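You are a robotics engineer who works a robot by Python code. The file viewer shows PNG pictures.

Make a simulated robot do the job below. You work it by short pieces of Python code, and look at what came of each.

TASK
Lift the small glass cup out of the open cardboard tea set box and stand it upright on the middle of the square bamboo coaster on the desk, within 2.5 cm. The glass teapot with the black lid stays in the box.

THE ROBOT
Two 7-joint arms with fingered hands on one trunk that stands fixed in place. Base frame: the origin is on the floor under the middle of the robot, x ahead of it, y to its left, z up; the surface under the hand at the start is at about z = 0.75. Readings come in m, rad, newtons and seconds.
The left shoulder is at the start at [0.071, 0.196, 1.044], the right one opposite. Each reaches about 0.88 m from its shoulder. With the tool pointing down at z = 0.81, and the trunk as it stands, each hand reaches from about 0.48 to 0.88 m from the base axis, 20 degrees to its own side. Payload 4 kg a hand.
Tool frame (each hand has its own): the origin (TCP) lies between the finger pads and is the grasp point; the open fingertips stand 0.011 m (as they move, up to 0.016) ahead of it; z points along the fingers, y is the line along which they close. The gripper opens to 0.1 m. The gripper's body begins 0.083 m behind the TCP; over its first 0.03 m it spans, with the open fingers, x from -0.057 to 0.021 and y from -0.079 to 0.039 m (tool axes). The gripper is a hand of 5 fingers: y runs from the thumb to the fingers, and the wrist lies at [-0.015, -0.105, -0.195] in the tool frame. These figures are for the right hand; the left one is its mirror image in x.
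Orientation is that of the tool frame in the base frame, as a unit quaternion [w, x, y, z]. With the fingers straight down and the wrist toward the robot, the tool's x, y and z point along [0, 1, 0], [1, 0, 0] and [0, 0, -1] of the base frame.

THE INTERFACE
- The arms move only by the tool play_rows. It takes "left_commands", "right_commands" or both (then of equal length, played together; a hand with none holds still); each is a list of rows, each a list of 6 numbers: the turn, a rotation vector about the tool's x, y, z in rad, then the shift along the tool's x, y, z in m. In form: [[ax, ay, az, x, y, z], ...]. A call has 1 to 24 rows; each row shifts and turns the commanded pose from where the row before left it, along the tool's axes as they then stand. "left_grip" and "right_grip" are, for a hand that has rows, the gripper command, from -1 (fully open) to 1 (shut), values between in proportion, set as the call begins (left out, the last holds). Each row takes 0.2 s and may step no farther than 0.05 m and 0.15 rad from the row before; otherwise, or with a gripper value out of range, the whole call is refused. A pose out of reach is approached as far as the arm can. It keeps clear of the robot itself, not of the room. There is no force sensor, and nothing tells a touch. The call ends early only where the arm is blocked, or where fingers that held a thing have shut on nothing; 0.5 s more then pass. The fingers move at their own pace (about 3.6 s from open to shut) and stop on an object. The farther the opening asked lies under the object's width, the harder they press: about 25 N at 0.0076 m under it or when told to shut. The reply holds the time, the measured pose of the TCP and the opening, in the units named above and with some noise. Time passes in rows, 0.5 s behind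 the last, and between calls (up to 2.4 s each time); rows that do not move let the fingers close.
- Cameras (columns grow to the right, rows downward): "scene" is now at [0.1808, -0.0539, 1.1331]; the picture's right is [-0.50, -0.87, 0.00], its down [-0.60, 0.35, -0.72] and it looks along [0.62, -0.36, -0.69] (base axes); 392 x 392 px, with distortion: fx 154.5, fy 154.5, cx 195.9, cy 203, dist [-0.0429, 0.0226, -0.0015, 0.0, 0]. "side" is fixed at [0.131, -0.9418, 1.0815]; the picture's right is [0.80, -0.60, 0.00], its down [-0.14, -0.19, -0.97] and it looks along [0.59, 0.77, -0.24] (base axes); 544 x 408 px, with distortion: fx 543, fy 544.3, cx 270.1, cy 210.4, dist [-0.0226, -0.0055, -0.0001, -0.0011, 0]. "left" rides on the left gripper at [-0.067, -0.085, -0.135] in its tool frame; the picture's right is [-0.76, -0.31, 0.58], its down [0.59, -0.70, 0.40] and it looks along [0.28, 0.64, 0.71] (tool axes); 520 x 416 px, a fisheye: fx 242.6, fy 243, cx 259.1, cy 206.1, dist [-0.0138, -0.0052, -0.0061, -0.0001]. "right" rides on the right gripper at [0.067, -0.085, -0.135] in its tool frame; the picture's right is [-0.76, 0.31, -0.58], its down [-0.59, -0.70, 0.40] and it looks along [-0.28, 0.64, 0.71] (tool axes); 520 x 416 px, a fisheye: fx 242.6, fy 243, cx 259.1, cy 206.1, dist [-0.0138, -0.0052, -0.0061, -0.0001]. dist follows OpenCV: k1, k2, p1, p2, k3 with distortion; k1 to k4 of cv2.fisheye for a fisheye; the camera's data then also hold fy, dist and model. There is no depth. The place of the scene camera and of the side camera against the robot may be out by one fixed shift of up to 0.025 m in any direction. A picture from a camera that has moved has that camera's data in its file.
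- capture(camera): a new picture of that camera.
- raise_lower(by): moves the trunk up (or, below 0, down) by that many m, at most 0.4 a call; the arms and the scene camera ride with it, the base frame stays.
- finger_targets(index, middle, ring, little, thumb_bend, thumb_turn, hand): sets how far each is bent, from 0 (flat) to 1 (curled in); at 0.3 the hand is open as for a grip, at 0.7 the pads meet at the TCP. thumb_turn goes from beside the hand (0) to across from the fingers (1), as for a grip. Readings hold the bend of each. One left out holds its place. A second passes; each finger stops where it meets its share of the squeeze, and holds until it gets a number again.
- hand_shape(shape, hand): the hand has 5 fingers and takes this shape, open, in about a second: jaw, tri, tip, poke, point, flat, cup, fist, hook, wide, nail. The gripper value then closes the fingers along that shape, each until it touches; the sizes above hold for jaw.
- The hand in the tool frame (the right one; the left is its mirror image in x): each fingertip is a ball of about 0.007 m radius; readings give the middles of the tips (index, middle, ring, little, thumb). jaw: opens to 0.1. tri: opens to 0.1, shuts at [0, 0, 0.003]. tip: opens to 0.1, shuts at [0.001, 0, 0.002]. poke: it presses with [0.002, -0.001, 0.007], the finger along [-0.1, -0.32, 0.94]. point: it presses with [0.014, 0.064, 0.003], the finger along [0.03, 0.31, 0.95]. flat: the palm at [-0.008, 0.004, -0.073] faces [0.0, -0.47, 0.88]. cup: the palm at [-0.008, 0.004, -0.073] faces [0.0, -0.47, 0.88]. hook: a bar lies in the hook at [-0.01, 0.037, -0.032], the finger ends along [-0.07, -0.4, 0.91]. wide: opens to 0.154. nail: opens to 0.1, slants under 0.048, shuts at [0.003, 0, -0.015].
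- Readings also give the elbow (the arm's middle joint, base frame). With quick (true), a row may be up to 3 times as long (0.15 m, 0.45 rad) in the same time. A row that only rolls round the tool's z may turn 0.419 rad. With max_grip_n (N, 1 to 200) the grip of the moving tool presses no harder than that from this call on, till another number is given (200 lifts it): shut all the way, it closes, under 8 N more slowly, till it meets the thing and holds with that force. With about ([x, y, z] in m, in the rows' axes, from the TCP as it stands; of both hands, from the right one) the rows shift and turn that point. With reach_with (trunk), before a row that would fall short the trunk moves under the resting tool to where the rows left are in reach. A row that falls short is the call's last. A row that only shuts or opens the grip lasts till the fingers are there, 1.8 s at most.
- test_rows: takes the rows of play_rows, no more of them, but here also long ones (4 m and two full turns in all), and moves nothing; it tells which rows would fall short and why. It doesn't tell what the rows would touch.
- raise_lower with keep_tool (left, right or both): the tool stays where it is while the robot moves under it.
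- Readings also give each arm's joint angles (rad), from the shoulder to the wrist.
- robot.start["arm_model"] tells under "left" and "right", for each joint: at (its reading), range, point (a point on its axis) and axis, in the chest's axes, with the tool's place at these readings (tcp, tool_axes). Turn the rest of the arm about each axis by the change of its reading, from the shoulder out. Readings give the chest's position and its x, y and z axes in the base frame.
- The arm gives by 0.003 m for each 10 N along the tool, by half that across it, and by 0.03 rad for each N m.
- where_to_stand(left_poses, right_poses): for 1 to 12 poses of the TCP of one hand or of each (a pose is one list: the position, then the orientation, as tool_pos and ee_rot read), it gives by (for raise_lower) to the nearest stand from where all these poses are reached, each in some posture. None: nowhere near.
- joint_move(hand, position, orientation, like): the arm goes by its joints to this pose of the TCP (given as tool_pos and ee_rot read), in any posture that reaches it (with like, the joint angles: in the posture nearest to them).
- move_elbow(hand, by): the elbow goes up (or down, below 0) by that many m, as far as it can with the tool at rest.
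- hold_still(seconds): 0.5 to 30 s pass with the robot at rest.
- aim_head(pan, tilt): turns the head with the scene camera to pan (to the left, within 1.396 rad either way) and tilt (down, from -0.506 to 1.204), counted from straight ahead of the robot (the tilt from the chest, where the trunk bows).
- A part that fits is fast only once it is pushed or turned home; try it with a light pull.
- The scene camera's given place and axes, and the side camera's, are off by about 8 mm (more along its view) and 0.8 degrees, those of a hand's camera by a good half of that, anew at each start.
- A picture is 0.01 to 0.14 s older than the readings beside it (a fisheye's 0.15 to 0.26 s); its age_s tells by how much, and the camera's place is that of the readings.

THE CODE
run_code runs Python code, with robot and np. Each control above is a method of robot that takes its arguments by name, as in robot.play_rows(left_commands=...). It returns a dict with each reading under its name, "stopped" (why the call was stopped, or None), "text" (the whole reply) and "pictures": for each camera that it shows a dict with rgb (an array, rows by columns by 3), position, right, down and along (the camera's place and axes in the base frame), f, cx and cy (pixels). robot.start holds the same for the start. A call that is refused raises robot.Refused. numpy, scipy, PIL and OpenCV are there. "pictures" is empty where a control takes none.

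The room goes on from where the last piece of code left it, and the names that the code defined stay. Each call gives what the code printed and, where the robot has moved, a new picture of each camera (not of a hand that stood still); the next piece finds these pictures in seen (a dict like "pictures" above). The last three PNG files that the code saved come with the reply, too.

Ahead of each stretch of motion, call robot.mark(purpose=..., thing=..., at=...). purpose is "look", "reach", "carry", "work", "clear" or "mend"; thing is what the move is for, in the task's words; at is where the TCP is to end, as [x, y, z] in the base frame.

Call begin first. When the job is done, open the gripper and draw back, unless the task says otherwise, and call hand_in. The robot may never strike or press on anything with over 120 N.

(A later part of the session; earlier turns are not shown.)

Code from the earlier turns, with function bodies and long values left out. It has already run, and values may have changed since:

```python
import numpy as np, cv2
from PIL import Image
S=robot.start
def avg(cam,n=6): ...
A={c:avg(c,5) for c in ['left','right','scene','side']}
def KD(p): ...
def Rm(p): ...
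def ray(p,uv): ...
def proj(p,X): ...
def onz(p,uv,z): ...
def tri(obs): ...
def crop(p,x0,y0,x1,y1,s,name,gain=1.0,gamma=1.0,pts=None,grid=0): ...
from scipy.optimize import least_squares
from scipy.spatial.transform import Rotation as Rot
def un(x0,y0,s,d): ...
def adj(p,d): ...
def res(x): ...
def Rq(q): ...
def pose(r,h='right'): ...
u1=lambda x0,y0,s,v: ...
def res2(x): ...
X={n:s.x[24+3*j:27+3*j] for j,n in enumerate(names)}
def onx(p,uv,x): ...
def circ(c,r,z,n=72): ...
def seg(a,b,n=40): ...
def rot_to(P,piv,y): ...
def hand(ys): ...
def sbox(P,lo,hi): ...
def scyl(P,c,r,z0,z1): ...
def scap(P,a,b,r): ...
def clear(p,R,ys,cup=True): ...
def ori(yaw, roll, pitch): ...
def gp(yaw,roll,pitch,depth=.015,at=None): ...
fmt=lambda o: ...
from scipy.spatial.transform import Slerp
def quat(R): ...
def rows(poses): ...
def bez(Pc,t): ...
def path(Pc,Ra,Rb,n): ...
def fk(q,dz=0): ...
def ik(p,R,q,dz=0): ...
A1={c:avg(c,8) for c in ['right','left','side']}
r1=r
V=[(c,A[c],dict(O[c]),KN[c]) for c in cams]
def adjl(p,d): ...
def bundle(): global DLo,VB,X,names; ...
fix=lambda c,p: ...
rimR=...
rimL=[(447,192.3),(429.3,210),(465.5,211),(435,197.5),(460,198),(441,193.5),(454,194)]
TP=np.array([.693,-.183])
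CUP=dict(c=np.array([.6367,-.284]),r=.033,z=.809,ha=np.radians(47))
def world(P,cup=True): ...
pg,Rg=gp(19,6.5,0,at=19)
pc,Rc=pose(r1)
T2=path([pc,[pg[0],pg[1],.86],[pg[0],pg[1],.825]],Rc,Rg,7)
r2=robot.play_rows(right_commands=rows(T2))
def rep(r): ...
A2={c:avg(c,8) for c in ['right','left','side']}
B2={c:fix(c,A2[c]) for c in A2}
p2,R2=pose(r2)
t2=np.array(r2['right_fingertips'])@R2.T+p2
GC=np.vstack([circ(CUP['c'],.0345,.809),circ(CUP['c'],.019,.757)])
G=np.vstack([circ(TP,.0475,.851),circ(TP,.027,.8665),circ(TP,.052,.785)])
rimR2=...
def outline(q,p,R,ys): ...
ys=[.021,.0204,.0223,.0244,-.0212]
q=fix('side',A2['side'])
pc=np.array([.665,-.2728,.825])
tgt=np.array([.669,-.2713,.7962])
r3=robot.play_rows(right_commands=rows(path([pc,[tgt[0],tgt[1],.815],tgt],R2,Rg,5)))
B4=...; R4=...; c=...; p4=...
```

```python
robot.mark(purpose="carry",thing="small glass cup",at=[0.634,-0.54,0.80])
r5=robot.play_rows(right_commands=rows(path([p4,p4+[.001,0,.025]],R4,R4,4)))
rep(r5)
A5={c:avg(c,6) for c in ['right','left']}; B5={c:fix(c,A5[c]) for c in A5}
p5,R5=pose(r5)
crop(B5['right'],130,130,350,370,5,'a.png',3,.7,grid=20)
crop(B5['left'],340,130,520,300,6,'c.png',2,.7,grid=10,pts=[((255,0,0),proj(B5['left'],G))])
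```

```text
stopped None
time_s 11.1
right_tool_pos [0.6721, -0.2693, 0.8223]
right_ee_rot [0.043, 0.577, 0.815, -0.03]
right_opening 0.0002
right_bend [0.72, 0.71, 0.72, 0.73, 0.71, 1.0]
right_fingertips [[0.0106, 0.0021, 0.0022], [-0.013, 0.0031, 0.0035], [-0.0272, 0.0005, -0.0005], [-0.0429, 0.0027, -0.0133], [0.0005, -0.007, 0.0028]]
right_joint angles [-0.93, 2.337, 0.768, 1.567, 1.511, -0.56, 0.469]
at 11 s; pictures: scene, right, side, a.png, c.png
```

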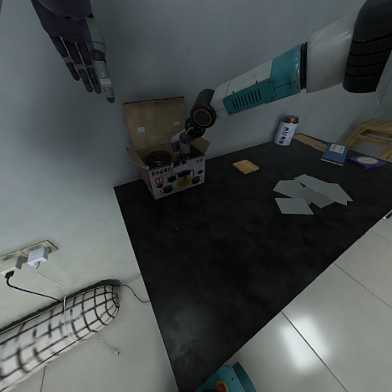

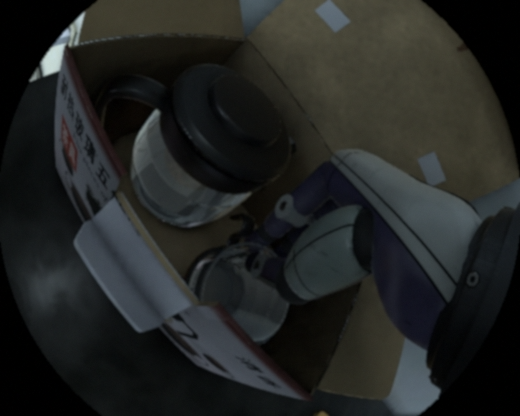

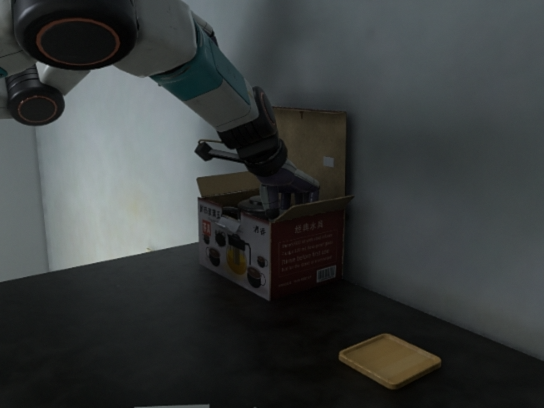

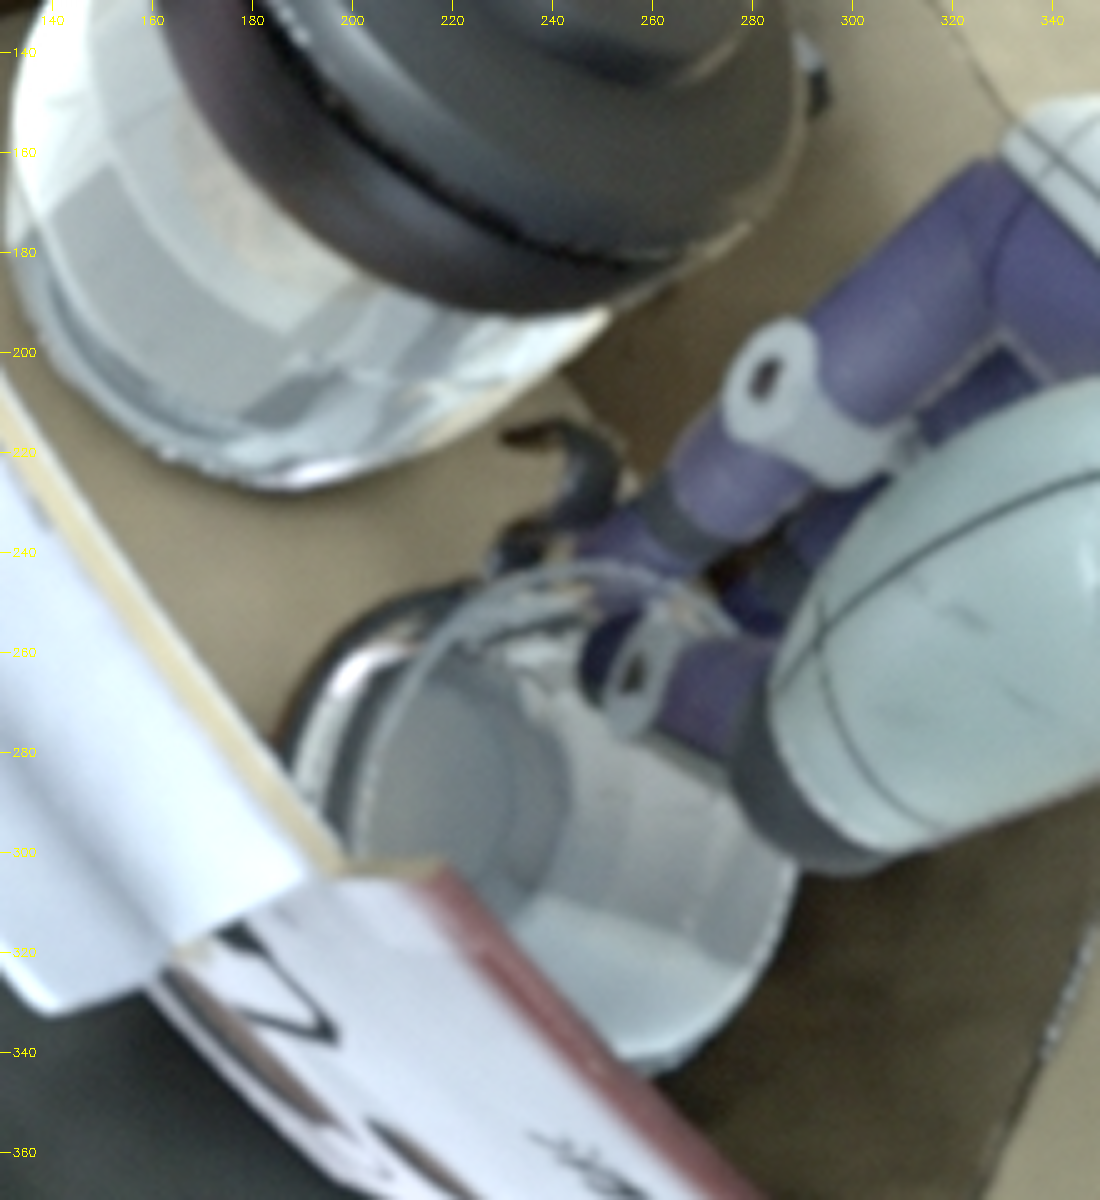

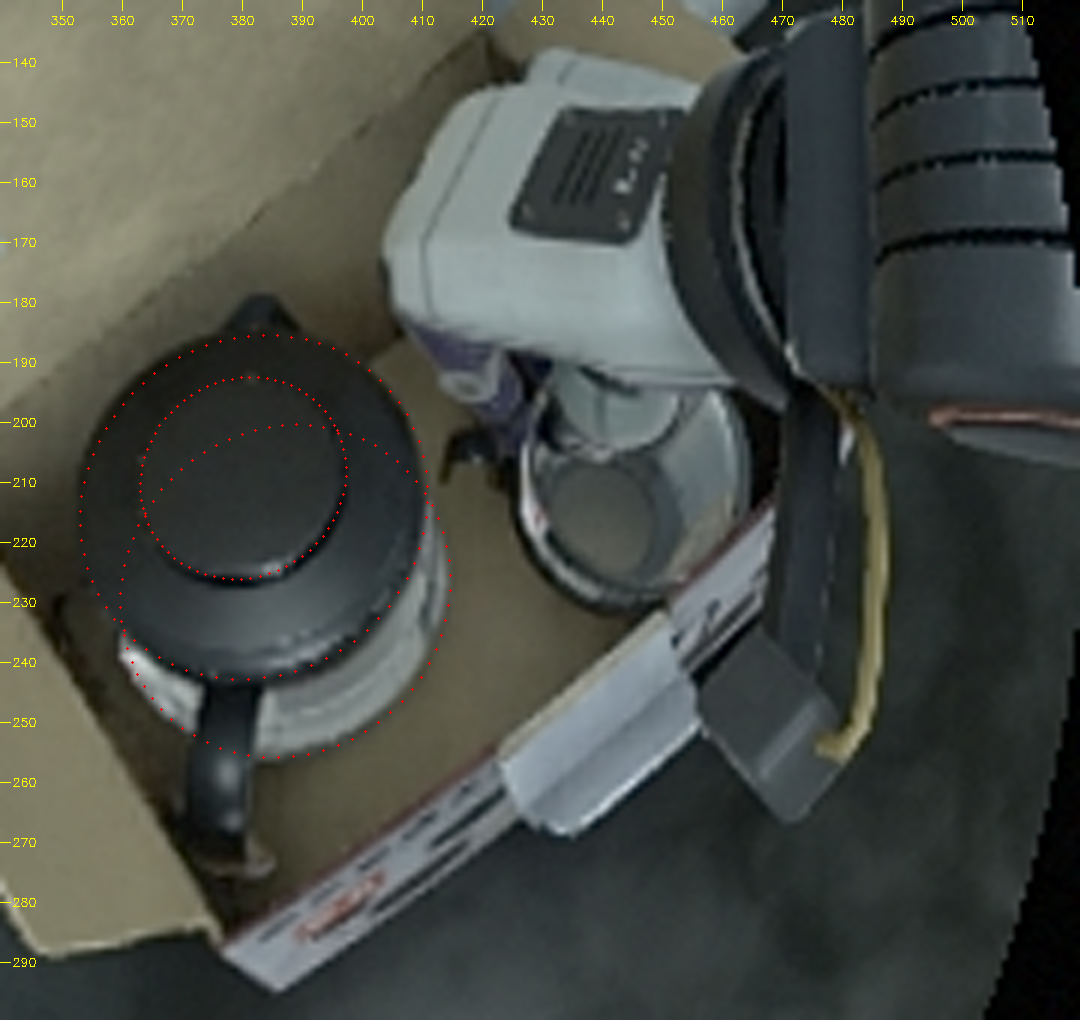

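```python
def fitrim(obs,c0,r=.0343):
    def f(x):
        n=np.array([x[3],x[4],1.]);n/=np.linalg.norm(n);o=[]
        for q,U in obs:
            for uv in U:
                a,d=ray(q,uv);Y=a+d*((x[:3]-a)@n)/(d@n);o.append(np.linalg.norm(Y-x[:3])-r)
        return np.array(o)
    s=least_squares(f,[*c0,-.1,0]);n=np.array([*s.x[3:],1]);n/=np.linalg.norm(n);return s.x[:3],n,np.abs(s.fun).max()
UR=[u1(130,130,5,v) for v in [(575,558),(500,575),(436,627),(390,698),(360,778),(349,850),(660,1075),(740,1010),(785,930),(798,875),(720,610),(650,568)]]
UL=[u1(340,130,6,v) for v in [(751,470),(735,410),(742,518),(519,465),(530,415)]]
for ob in [[(B5['right'],UR)],[(B5['right'],UR),(B5['left'],UL)]]:
    c5,n5,e=fitrim(ob,[.64,-.28,.83]);print(c5.round(4),n5.round(3),np.degrees(np.arccos(n5[2])),e,'tool',(R5.T@(c5-p5)).round(4))
    t5=np.array(r5['right_fingertips'])@R5.T+p5
    for t in t5:
        d=t-c5;print('  depth',round(-d@n5,4),'radius',np.linalg.norm(d-(d@n5)*n5).round(4))
r6=robot.hold_still(seconds=1.5);rep(r6)
A6=avg('right',6);B6=fix('right',A6)
crop(B6,130,130,350,370,5,'a.png',3,.7,grid=20,pts=[((255,0,0),UR)])
```

```text
[ 0.6397 -0.2805  0.8298] [-0.115 -0.077  0.99 ] 7.941841482232715 0.00041499741084054936 tool [-0.0006 -0.0343 -0.0075]
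  depth 0.0159 radius 0.0359
  depth 0.0141 radius 0.0384
  depth 0.0078 radius 0.0437
  depth -0.0066 radius 0.0561
  depth 0.0139 radius 0.0257
[ 0.6415 -0.2806  0.8282] [-0.096 -0.039  0.995] 5.953571844491257 0.0017868868525568113 tool [-0.0011 -0.0326 -0.0058]
  depth 0.0128 radius 0.0353
  depth 0.0116 radius 0.037
  depth 0.0058 radius 0.0421
  depth -0.0083 radius 0.0546
  depth 0.0113 radius 0.0246
stopped None
time_s 12.6
right_tool_pos [0.6721, -0.2694, 0.8222]
right_ee_rot [0.043, 0.577, 0.815, -0.03]
right_opening 0.0002
right_bend [0.71, 0.72, 0.72, 0.73, 0.71, 1.0]
right_fingertips [[0.0027, 0.0041, 0.0008], [-0.0128, 0.0019, 0.0028], [-0.0272, 0.0005, -0.0005], [-0.0429, 0.0027, -0.0133], [-0.0009, -0.0067, 0.0025]]
right_joint angles [-0.932, 2.337, 0.768, 1.567, 1.51, -0.559, 0.471]
at 13 s; pictures: scene, side, a.png
```

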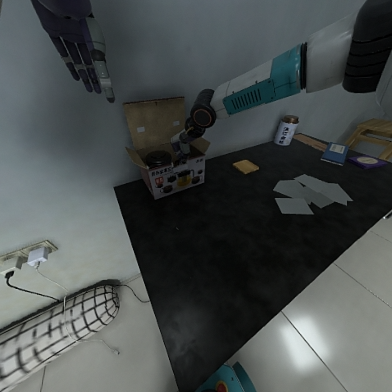

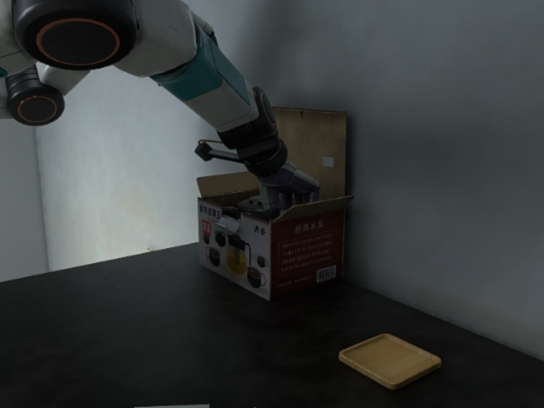

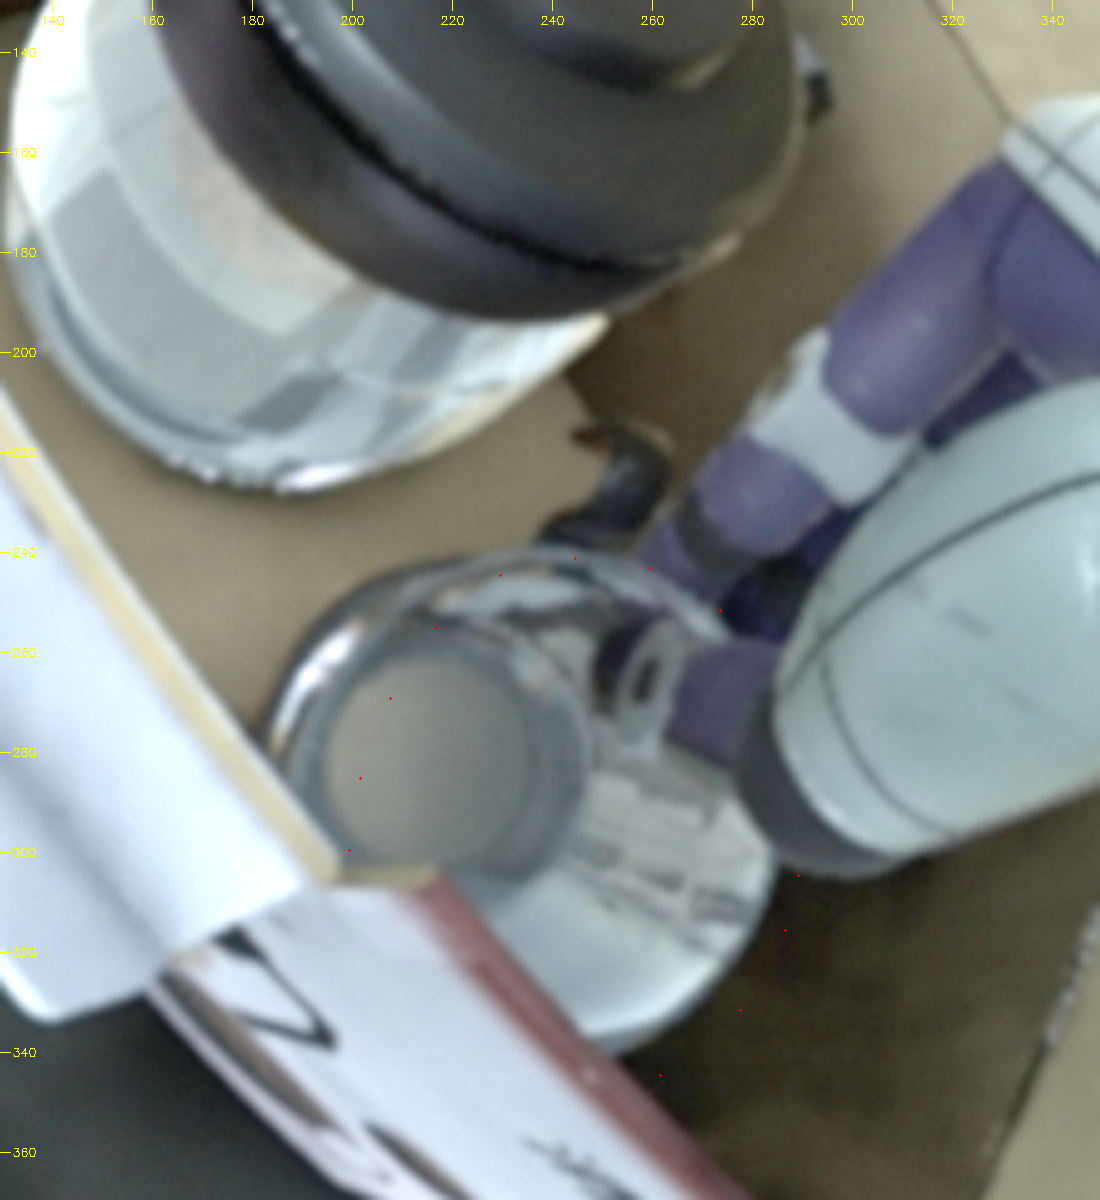

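```python
A6=avg('right',12);B6=fix('right',A6);L6=fix('left',avg('left',10))
UR6=[u1(130,130,5,v) for v in [(540,545),(470,555),(410,590),(620,1055),(700,1005),(755,930),(775,860),(720,618),(640,568),(335,690),(305,790)]]
c6,n6,e=fitrim([(B6,UR6)],[.64,-.28,.83]);p6,R6=pose(r6)
print(c6.round(4),n6.round(3),np.degrees(np.arccos(n6[2])),e,'tool',(R6.T@(c6-p6)).round(4))
for t in np.array(r6['right_fingertips'])@R6.T+p6:
    d=t-c6;print('  depth',round(-d@n6,4),'radius',np.linalg.norm(d-(d@n6)*n6).round(4))
def ring(c,n,r,k=60):
    a=np.cross(n,[0,1,0]);a/=np.linalg.norm(a);b=np.cross(n,a);t=np.linspace(0,2*np.pi,k);return c+r*(np.outer(np.cos(t),a)+np.outer(np.sin(t),b))
M=np.vstack([ring(c6,n6,.0343),ring(c6-n6*.052,n6,.019)])
crop(B6,160,190,320,360,6,'a.png',2.5,.8,grid=20,pts=[((255,0,0),proj(B6,M))])
crop(L6,400,170,480,250,12,'b.png',2,.8,grid=20,pts=[((255,0,0),proj(L6,M))])
```

```text
[ 0.6406 -0.2773  0.8238] [-0.2   -0.001  0.98 ] 11.557678915799123 0.0006552234644268823 tool [ 0.0028 -0.0323 -0.0019]
  depth 0.0096 radius 0.0352
  depth 0.0105 radius 0.0364
  depth 0.0065 radius 0.044
  depth -0.0063 radius 0.0584
  depth 0.0091 radius 0.0247
at 13 s; pictures: a.png, b.png
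```

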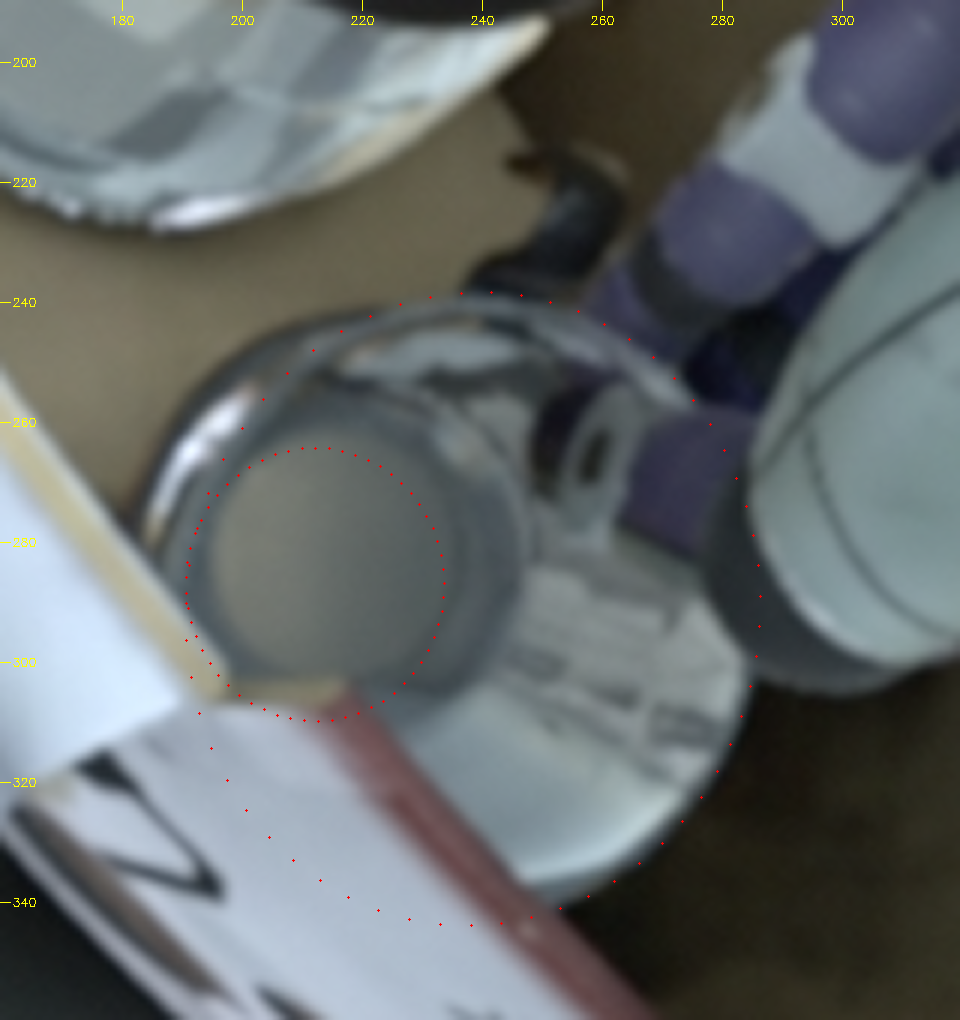

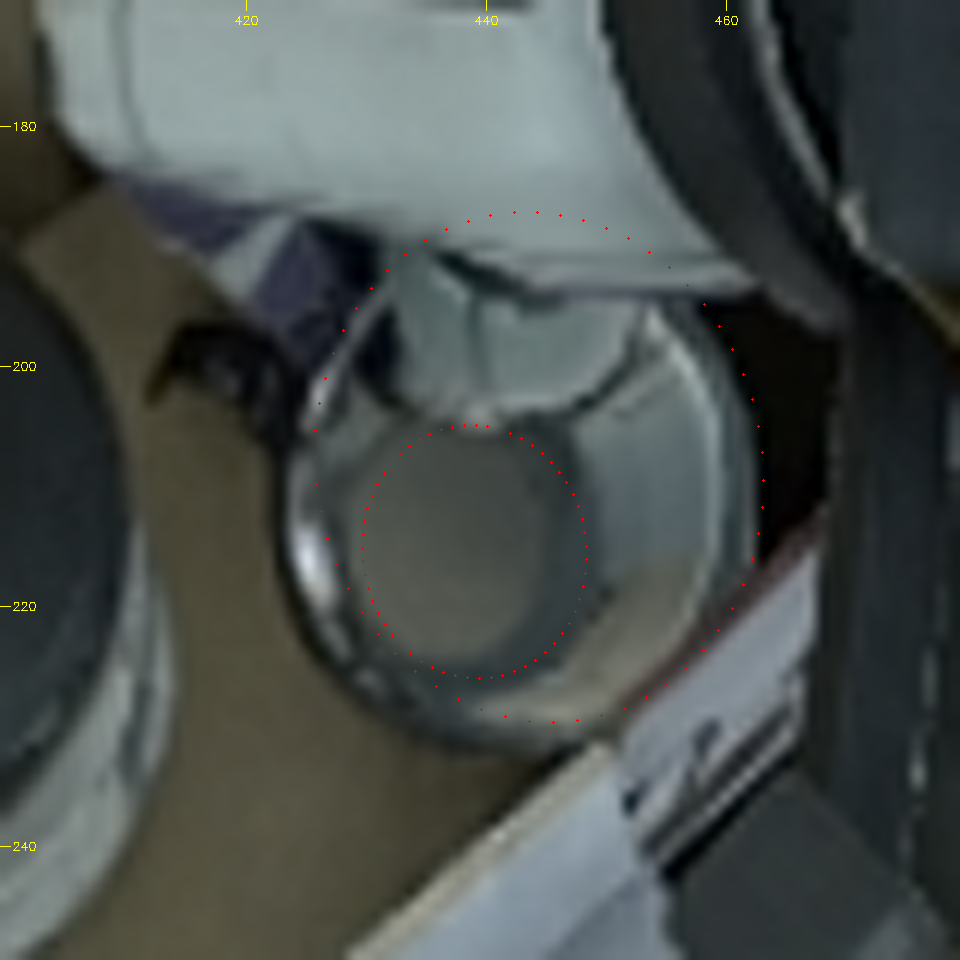

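```python
def tile(ps,name,box=(165,195,305,355),s=4,gain=2.8,cols=3):
    ims=[]
    for q in ps:
        crop(q,*box,s,'/tmp/t.jpg',gain,.75,grid=20);ims.append(np.array(Image.open('/tmp/t.jpg')))
    while len(ims)%cols: ims.append(ims[0]*0)
    Image.fromarray(np.vstack([np.hstack(ims[i:i+cols]) for i in range(0,len(ims),cols)])).save(name)
seq=[B4['right'],B5['right'],B6]
for i in range(3):
    r7=robot.hold_still(seconds=0.5);print(r7['time_s'],r7['right_opening'],r7['right_fingertips'])
    seq.append(fix('right',avg('right',6)))
tile(seq,'a.png')
```

```text
13.1 0.0002 [[0.0027, 0.0041, 0.0008], [-0.0114, 0.0019, 0.0036], [-0.0272, 0.0005, -0.0005], [-0.0429, 0.0027, -0.0133], [-0.002, -0.0066, 0.0025]]
13.6 0.0002 [[0.0028, 0.0027, 0.001], [-0.0071, 0.0024, 0.0043], [-0.0272, 0.0005, -0.0005], [-0.0429, 0.0027, -0.0133], [-0.0007, -0.0086, 0.0029]]
14.1 0.0002 [[0.0054, 0.0036, 0.0006], [-0.0101, 0.0044, 0.0052], [-0.0272, 0.0005, -0.0005], [-0.0429, 0.0027, -0.0133], [-0.0019, -0.0072, 0.0024]]
at 14 s; pictures: scene, side, a.png
```

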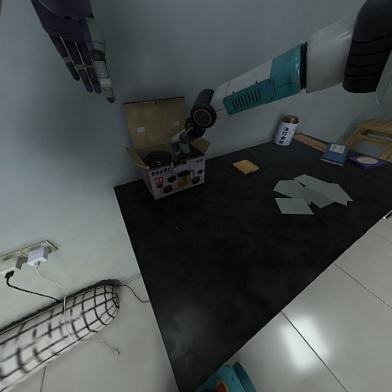

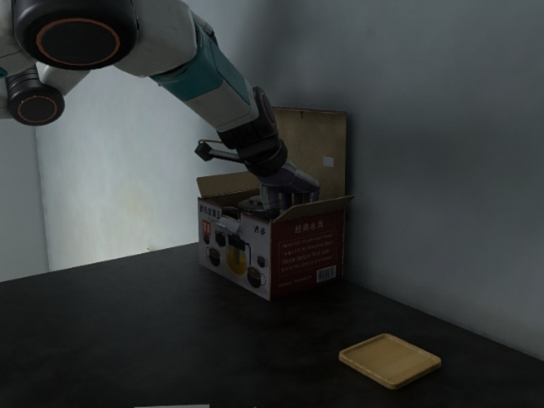

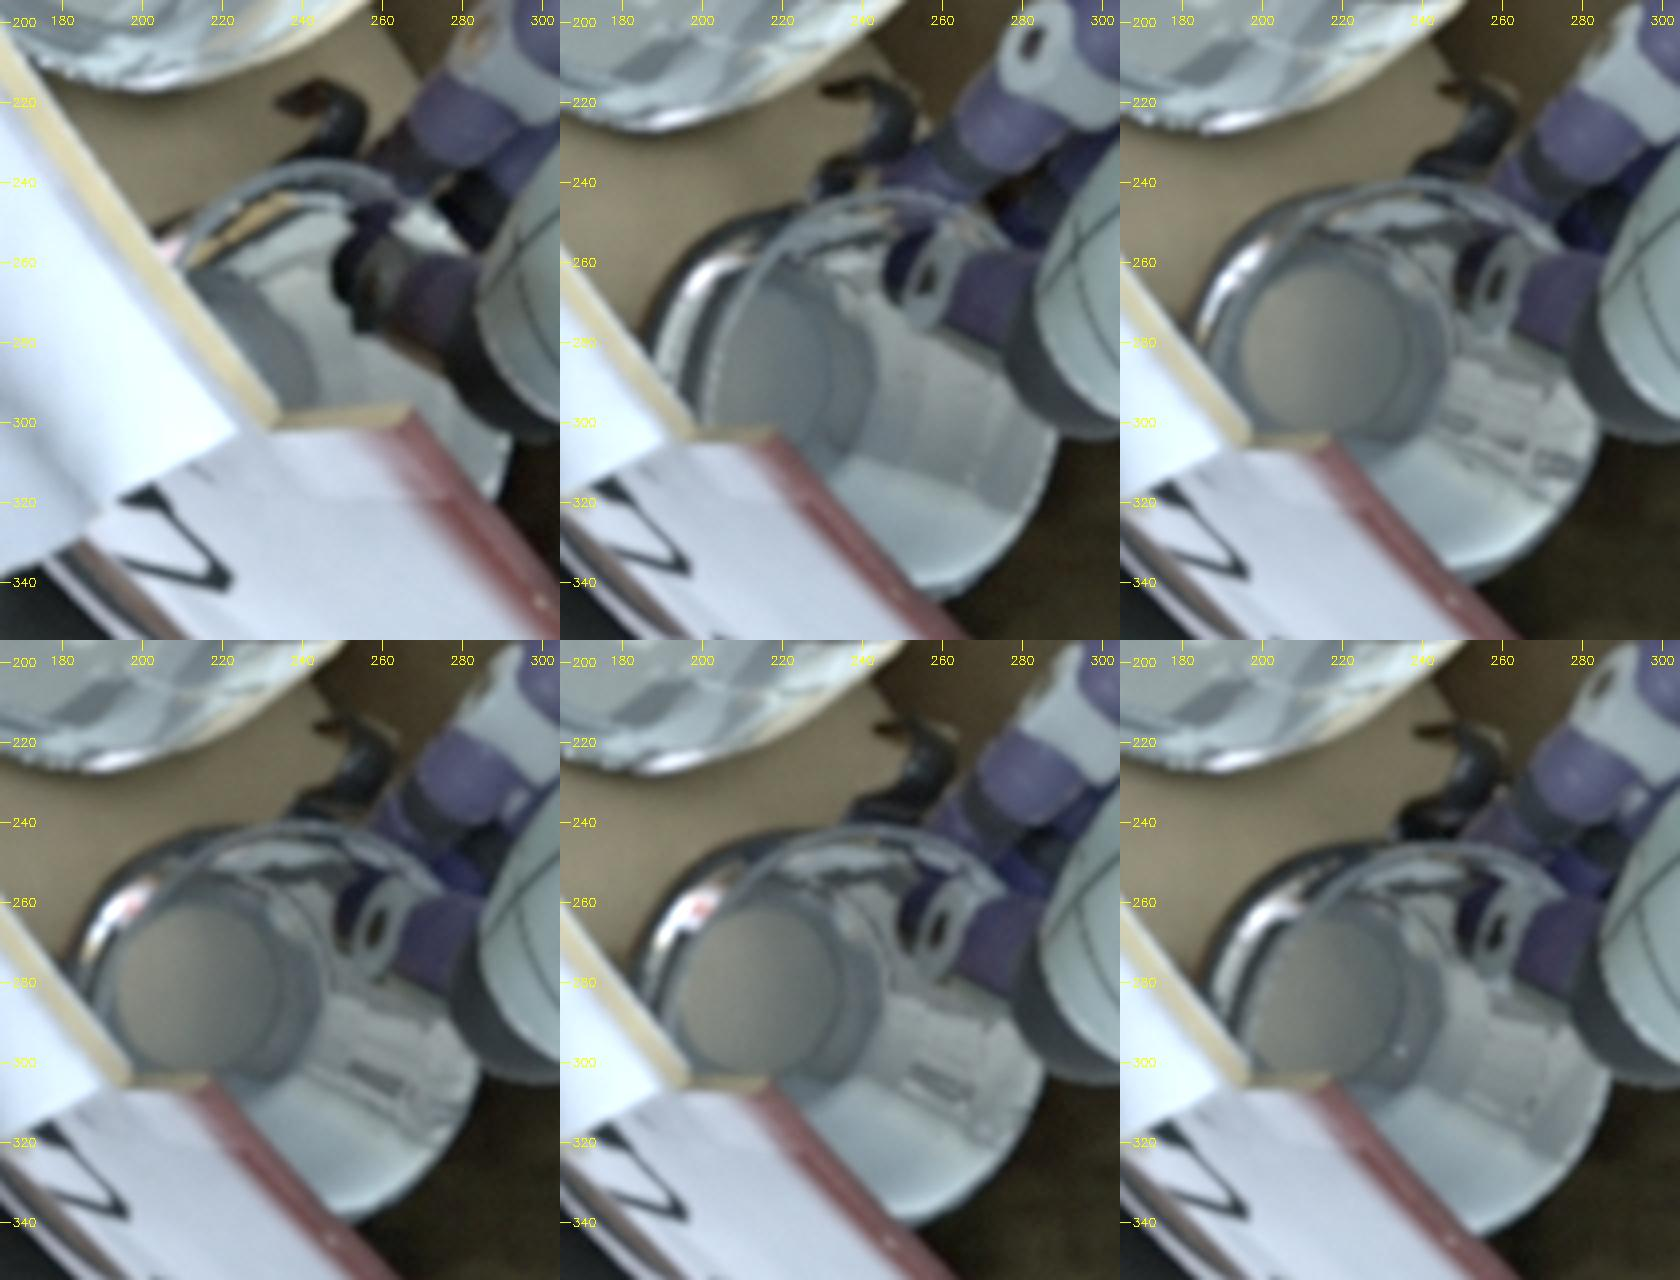

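```python
r8=robot.play_rows(right_commands=[[0]*6],right_grip=1,max_grip_n=12);rep(r8)
seq=[seq[-1],fix('right',avg('right',6))]
for i in range(2):
    r8=robot.hold_still(seconds=0.5);print(r8['time_s'],r8['right_opening'],r8['right_fingertips'])
    seq.append(fix('right',avg('right',6)))
tile(seq,'a.png',cols=2)
```

```text
stopped None
time_s 14.7
right_tool_pos [0.6721, -0.2695, 0.8222]
right_ee_rot [0.043, 0.577, 0.815, -0.03]
right_opening 0.0002
right_bend [0.71, 0.71, 0.72, 0.73, 0.7, 1.0]
right_fingertips [[0.0063, 0.0038, 0.0006], [-0.0129, 0.0029, 0.0049], [-0.0272, 0.0005, -0.0005], [-0.0429, 0.0027, -0.0133], [-0.0015, -0.0071, 0.003]]
right_joint angles [-0.932, 2.337, 0.768, 1.567, 1.51, -0.559, 0.471]
15.2 0.0002 [[0.0062, 0.0051, 0.002], [-0.0108, 0.0041, 0.0045], [-0.0272, 0.0005, -0.0005], [-0.0429, 0.0027, -0.0133], [-0.0015, -0.0071, 0.003]]
15.7 0.0002 [[0.0051, 0.005, 0.0012], [-0.0108, 0.0041, 0.0045], [-0.0272, 0.0005, -0.0005], [-0.0429, 0.0027, -0.0133], [-0.0015, -0.0071, 0.003]]
at 16 s; pictures: scene, side, a.png
```

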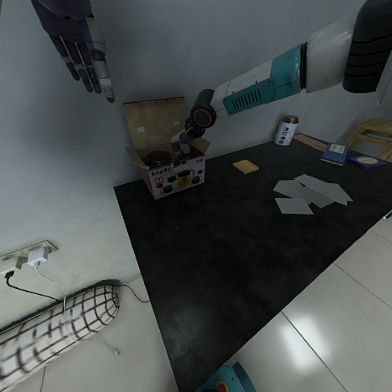

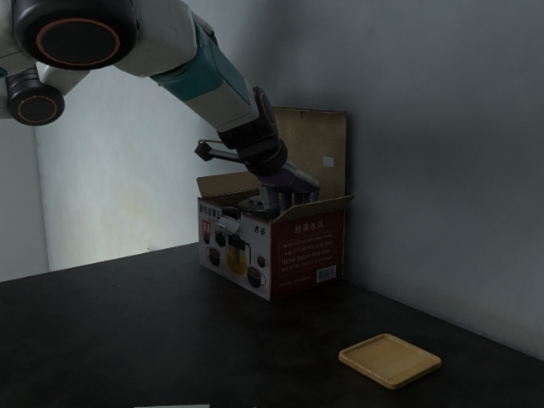

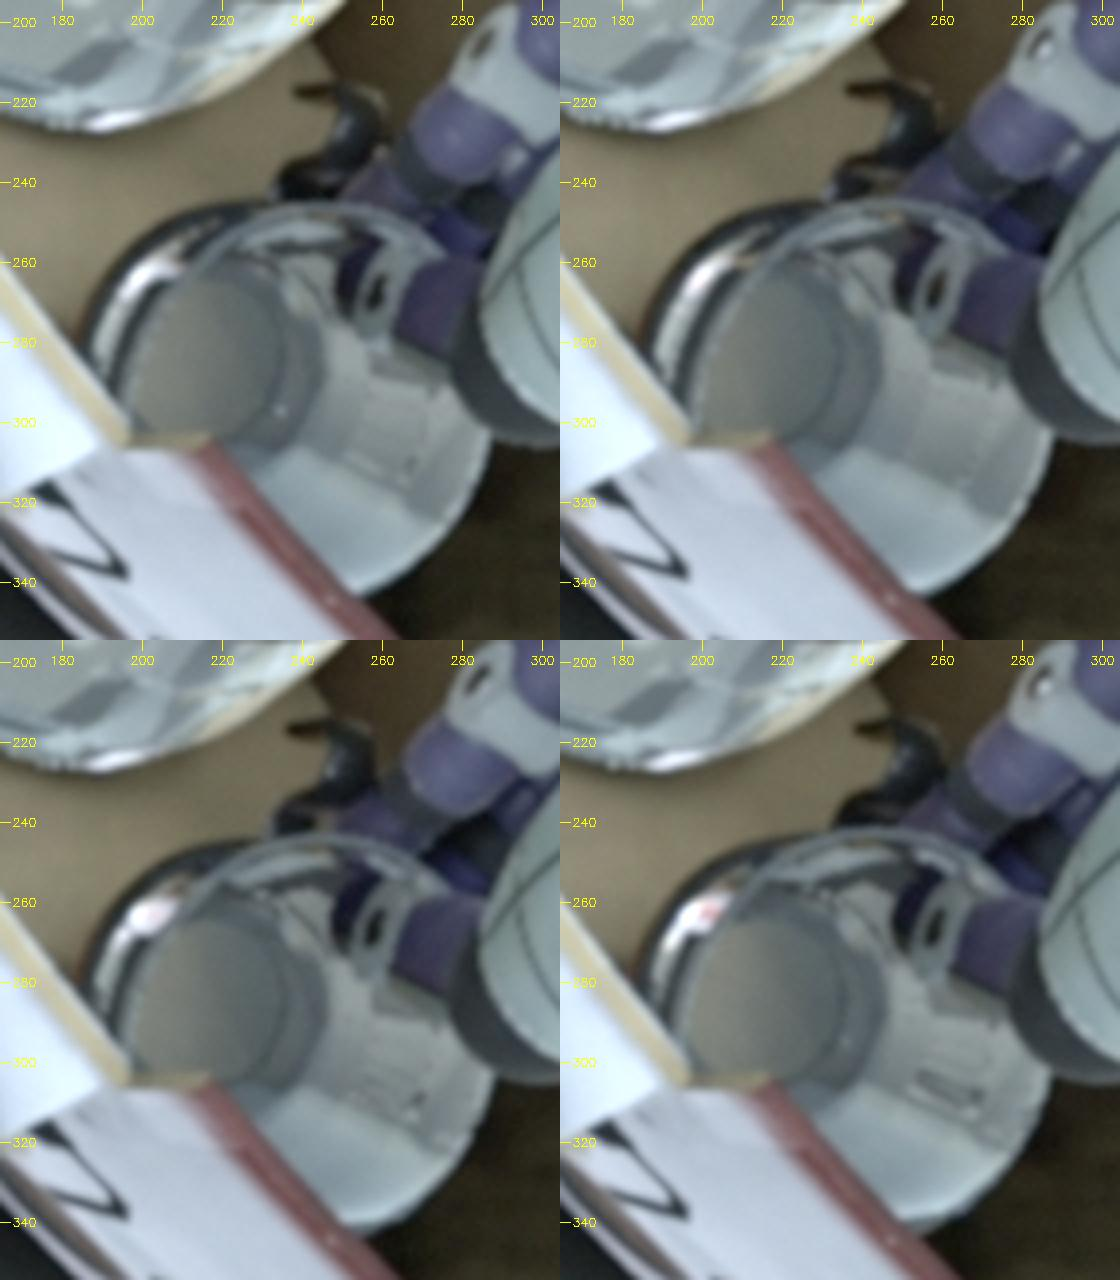

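```python
p8,R8=pose(r8);B8=seq[-1]
UR8=[u1(165,195,4,(u-560,v-640)) for u,v in [(880,825),(820,835),(770,865),(725,920),(692,990),(680,1050),(930,1232),(990,1195),(1035,1135),(1052,1075),(1000,872),(945,838)]]
c8,n8,e=fitrim([(B8,UR8)],[.64,-.28,.83])
print(c8.round(4),n8.round(3),np.degrees(np.arccos(n8[2])),e,'tool',(R8.T@(c8-p8)).round(4))
for t in np.array(r8['right_fingertips'])@R8.T+p8:
    d=t-c8;print('  depth',round(-d@n8,4),'radius',np.linalg.norm(d-(d@n8)*n8).round(4))
hdir=np.array([np.cos(np.radians(44)),np.sin(np.radians(44)),0]);hdir-=n8*(hdir@n8);hdir/=np.linalg.norm(hdir)
CM=np.vstack([ring(c8,n8,.0345),ring(c8-n8*.035,n8,.0345),ring(c8-n8*.056,n8,.026)]+[[c8+hdir*a-n8*b] for a,b in [(.04,.02),(.05,.01),(.057,.016),(.057,.03)]])
CT=(CM-p8)@R8
L8=fix('left',avg('left',8))
crop(B8,160,190,320,360,6,'a.png',2.5,.8,grid=20,pts=[((255,0,0),proj(B8,CM))])
crop(L8,400,170,480,250,12,'b.png',2,.8,grid=20,pts=[((255,0,0),proj(L8,CM))])
# coaster
for k,U in [(3,[u1(180,90,3,v) for v in [(470,793),(619,726),(790,813),(640,888)]]),(1,[u1(210,160,6,v) for v in [(203,110),(392,258),(318,450),(100,297)]]),(2,[u1(100,80,6,v) for v in [(793,503),(877,473),(961,521),(872,564)]])]:
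    Q=np.array([onz(VB[k],uv,.758 if k==3 else .755) for uv in U]);print(Q.round(3).tolist(),Q.mean(0).round(4))
def level(R,nt):
    n=R@nt;ax=np.cross(n,[0,0,1]);return Rot.from_rotvec(ax/np.linalg.norm(ax)*np.arccos(n[2])).as_matrix()@R
nt=R8.T@n8; bt=R8.T@(c8-n8*.056-p8)
Rp=Rot.from_euler('z',-19,degrees=True).as_matrix()@level(R8,nt)
CO=np.array([.602,-.550,.755]); pp=CO-Rp@bt; print('place',pp)
pa=np.array([.672,-.2715,.925]); pb=pp+[0,0,.03]
from scipy.interpolate import CubicSpline
dense=np.vstack([[bez([p8,[.673,-.272,.85],pa],u) for u in np.linspace(0,1,60)][:-1],[bez([pa,[.668,-.272,1.0],[.645,-.37,1.01],[pb[0],pb[1],1.0],pb],u) for u in np.linspace(0,1,300)]])
sl=np.r_[0,np.cumsum(np.linalg.norm(np.diff(dense,axis=0),axis=1))]
t=np.linspace(0,1,25);u=t*t*(3-2*t)*sl[-1];SL=Slerp([0,1],Rot.from_matrix([R8,Rp]))
T3=[]
for a in u:
    w=np.clip((a-.17)/(sl[-1]-.19),0,1);w=min(1,w*w*(3-2*w))
    T3.append((np.array([np.interp(a,sl,dense[:,i]) for i in range(3)]),SL(w).as_matrix()))
for p,R in T3:
    W=world(CT@R.T+p,False);print(p.round(3),'cup',{k:round(v.min()*1000) for k,v in W.items()},fmt(clear(p,R,[.005,.004,.0005,.003,-.007],False)))
print(robot.test_rows(right_commands=rows(T3))['text'],np.linalg.norm(np.array(rows(T3))[:,3:],axis=1).max())
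print(robot.test_rows(right_commands=rows(T3[::2]+[(pp-[0,0,.005],Rp)]))['text'])
```

```text
[ 0.6401 -0.28    0.8265] [-0.204 -0.06   0.977] 12.287463463815998 0.00048568576655468043 tool [ 0.0003 -0.0336 -0.0044]
  depth 0.0141 radius 0.0368
  depth 0.0156 radius 0.0372
  depth 0.0085 radius 0.0432
  depth -0.0049 radius 0.0569
  depth 0.0126 radius 0.0245
[[0.555, -0.51, 0.758], [0.645, -0.507, 0.758], [0.642, -0.596, 0.758], [0.556, -0.595, 0.758]] [ 0.5995 -0.5521  0.758 ]
[[0.652, -0.505, 0.755], [0.653, -0.598, 0.755], [0.557, -0.598, 0.755], [0.555, -0.505, 0.755]] [ 0.6042 -0.5517  0.755 ]
[[0.649, -0.507, 0.755], [0.652, -0.598, 0.755], [0.565, -0.602, 0.755], [0.555, -0.502, 0.755]] [ 0.6052 -0.5525  0.755 ]
place [ 0.63397097 -0.55040426  0.79963438]
[ 0.672 -0.27   0.822] cup {'front': 5, 'rwall': 6, 'back': 57, 'pot': 3, 'flap': 41} front:30.8(thu) rwall:5.6(lit) back:25.8(pal) pot:12.3(ind) flap:5.9(lit)
[ 0.672 -0.27   0.825] cup {'front': 5, 'rwall': 5, 'back': 57, 'pot': 3, 'flap': 39} front:31.5(thu) rwall:5.3(lit) back:25.7(pal) pot:13.5(ind) flap:5.9(lit)
[ 0.672 -0.27   0.832] cup {'front': 6, 'rwall': 5, 'back': 57, 'pot': 4, 'flap': 32} front:34.2(thu) rwall:4.8(lit) back:25.6(pal) pot:16.1(ind) flap:6.2(lit)
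[ 0.672 -0.271  0.844] cup {'front': 6, 'rwall': 4, 'back': 57, 'pot': 10, 'flap': 21} front:39.3(thu) rwall:4.3(lit) back:25.4(pal) pot:22.0(ind) flap:4.8(lit)
[ 0.673 -0.271  0.86 ] cup {'front': 6, 'rwall': 4, 'back': 57, 'pot': 10, 'flap': 7} front:43.2(thu) rwall:6.8(lit) back:25.4(pal) pot:27.7(ind) flap:6.4(lit)
[ 0.672 -0.271  0.879] cup {'front': 9, 'rwall': 6, 'back': 57, 'pot': 15, 'flap': 10} front:48.1(thu) rwall:18.0(rin) back:25.5(pal) pot:35.5(ind) flap:17.8(rin)
[ 0.672 -0.272  0.902] cup {'front': 13, 'rwall': 6, 'back': 57, 'pot': 31, 'flap': 6} front:60.2(thu) rwall:33.3(rin) back:24.4(pal) pot:50.9(ind) flap:32.3(rin)
[ 0.672 -0.272  0.927] cup {'front': 23, 'rwall': 16, 'back': 57, 'pot': 40, 'flap': 16} front:75.4(thu) rwall:55.9(rin) back:9.0(pal) pot:72.1(ind) flap:51.2(rin)
[ 0.669 -0.278  0.953] cup {'front': 35, 'rwall': 31, 'back': 60, 'pot': 64, 'flap': 28} front:92.3(thu) rwall:78.9(mid) back:14.0(pal) pot:97.4(ind) flap:66.4(rin)
[ 0.664 -0.298  0.973] cup {'front': 50, 'rwall': 47, 'back': 65, 'pot': 93, 'flap': 30} front:106.5(thu) rwall:93.1(thu) back:24.8(rin) pot:125.9(ind) flap:73.6(rin)
[ 0.659 -0.326  0.985] cup {'front': 61, 'rwall': 59, 'back': 64, 'pot': 120, 'flap': 30} front:114.4(thu) rwall:102.9(thu) back:35.8(mid) pot:150.6(ind) flap:76.4(mid)
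[ 0.654 -0.356  0.989] cup {'front': 71, 'rwall': 70, 'back': 65, 'pot': 146, 'flap': 35} front:121.9(thu) rwall:112.7(ind) back:42.5(pal) pot:173.8(ind) flap:77.9(thu)
[ 0.65  -0.388  0.989] cup {'front': 85, 'rwall': 83, 'back': 78, 'pot': 172, 'flap': 42} front:132.2(thu) rwall:122.8(ind) back:45.5(pal) pot:196.4(ind) flap:83.7(ind)
[ 0.646 -0.419  0.985] cup {'front': 101, 'rwall': 99, 'back': 81, 'pot': 197, 'flap': 56} front:144.1(ind) rwall:135.5(ind) back:47.7(pal) pot:218.4(ind) flap:93.1(ind)
[ 0.643 -0.449  0.976] cup {'front': 120, 'rwall': 118, 'back': 84, 'pot': 219, 'flap': 77} front:156.9(ind) rwall:149.7(ind) back:49.3(pal) pot:239.4(ind) flap:106.7(ind)
[ 0.64  -0.476  0.963] cup {'front': 138, 'rwall': 137, 'back': 85, 'pot': 239, 'flap': 97} front:170.4(ind) rwall:164.3(ind) back:50.4(pal) pot:258.4(ind) flap:122.3(ind)
[ 0.638 -0.5    0.947] cup {'front': 154, 'rwall': 153, 'back': 87, 'pot': 256, 'flap': 114} front:183.2(ind) rwall:177.8(ind) back:51.0(pal) pot:274.8(ind) flap:137.8(ind)
[ 0.636 -0.519  0.927] cup {'front': 166, 'rwall': 165, 'back': 88, 'pot': 270, 'flap': 130} front:194.2(ind) rwall:189.4(ind) back:51.1(pal) pot:285.7(ind) flap:150.7(ind)
[ 0.635 -0.533  0.906] cup {'front': 176, 'rwall': 175, 'back': 89, 'pot': 281, 'flap': 144} front:193.9(cam) rwall:193.3(cam) back:51.0(pal) pot:287.2(cam) flap:152.6(cam)
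[ 0.635 -0.542  0.886] cup {'front': 184, 'rwall': 183, 'back': 89, 'pot': 285, 'flap': 151} front:183.0(cam) rwall:182.4(cam) back:50.9(pal) pot:280.4(cam) flap:141.0(cam)
[ 0.634 -0.547  0.867] cup {'front': 189, 'rwall': 188, 'back': 89, 'pot': 288, 'flap': 157} front:172.7(cam) rwall:172.0(cam) back:50.9(pal) pot:273.5(cam) flap:130.4(cam)
[ 0.634 -0.549  0.851] cup {'front': 191, 'rwall': 190, 'back': 89, 'pot': 290, 'flap': 162} front:164.0(cam) rwall:163.3(cam) back:50.9(pal) pot:267.6(cam) flap:121.8(cam)
[ 0.634 -0.55   0.84 ] cup {'front': 192, 'rwall': 191, 'back': 90, 'pot': 290, 'flap': 166} front:157.4(cam) rwall:156.6(cam) back:51.0(pal) pot:263.0(cam) flap:115.4(cam)
[ 0.634 -0.55   0.832] cup {'front': 193, 'rwall': 192, 'back': 90, 'pot': 291, 'flap': 168} front:153.2(cam) rwall:152.4(cam) back:51.0(pal) pot:260.0(cam) flap:111.4(cam)
[ 0.634 -0.55   0.83 ] cup {'front': 193, 'rwall': 192, 'back': 90, 'pot': 291, 'flap': 169} front:151.7(cam) rwall:150.9(cam) back:51.0(pal) pot:258.9(cam) flap:110.1(cam)
every row is in reach
right fingertips at the last pose, as now bent (base frame): [[0.637, -0.547, 0.828], [0.636, -0.563, 0.826], [0.633, -0.579, 0.833], [0.638, -0.593, 0.846], [0.625, -0.553, 0.829]] 0.03170732640950193
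every row is in reach
right fingertips at the last pose, as now bent (base frame): [[0.637, -0.547, 0.793], [0.635, -0.563, 0.792], [0.633, -0.579, 0.798], [0.638, -0.593, 0.812], [0.625, -0.553, 0.794]]
at 16 s; pictures: scene, side, a.png, b.png
```

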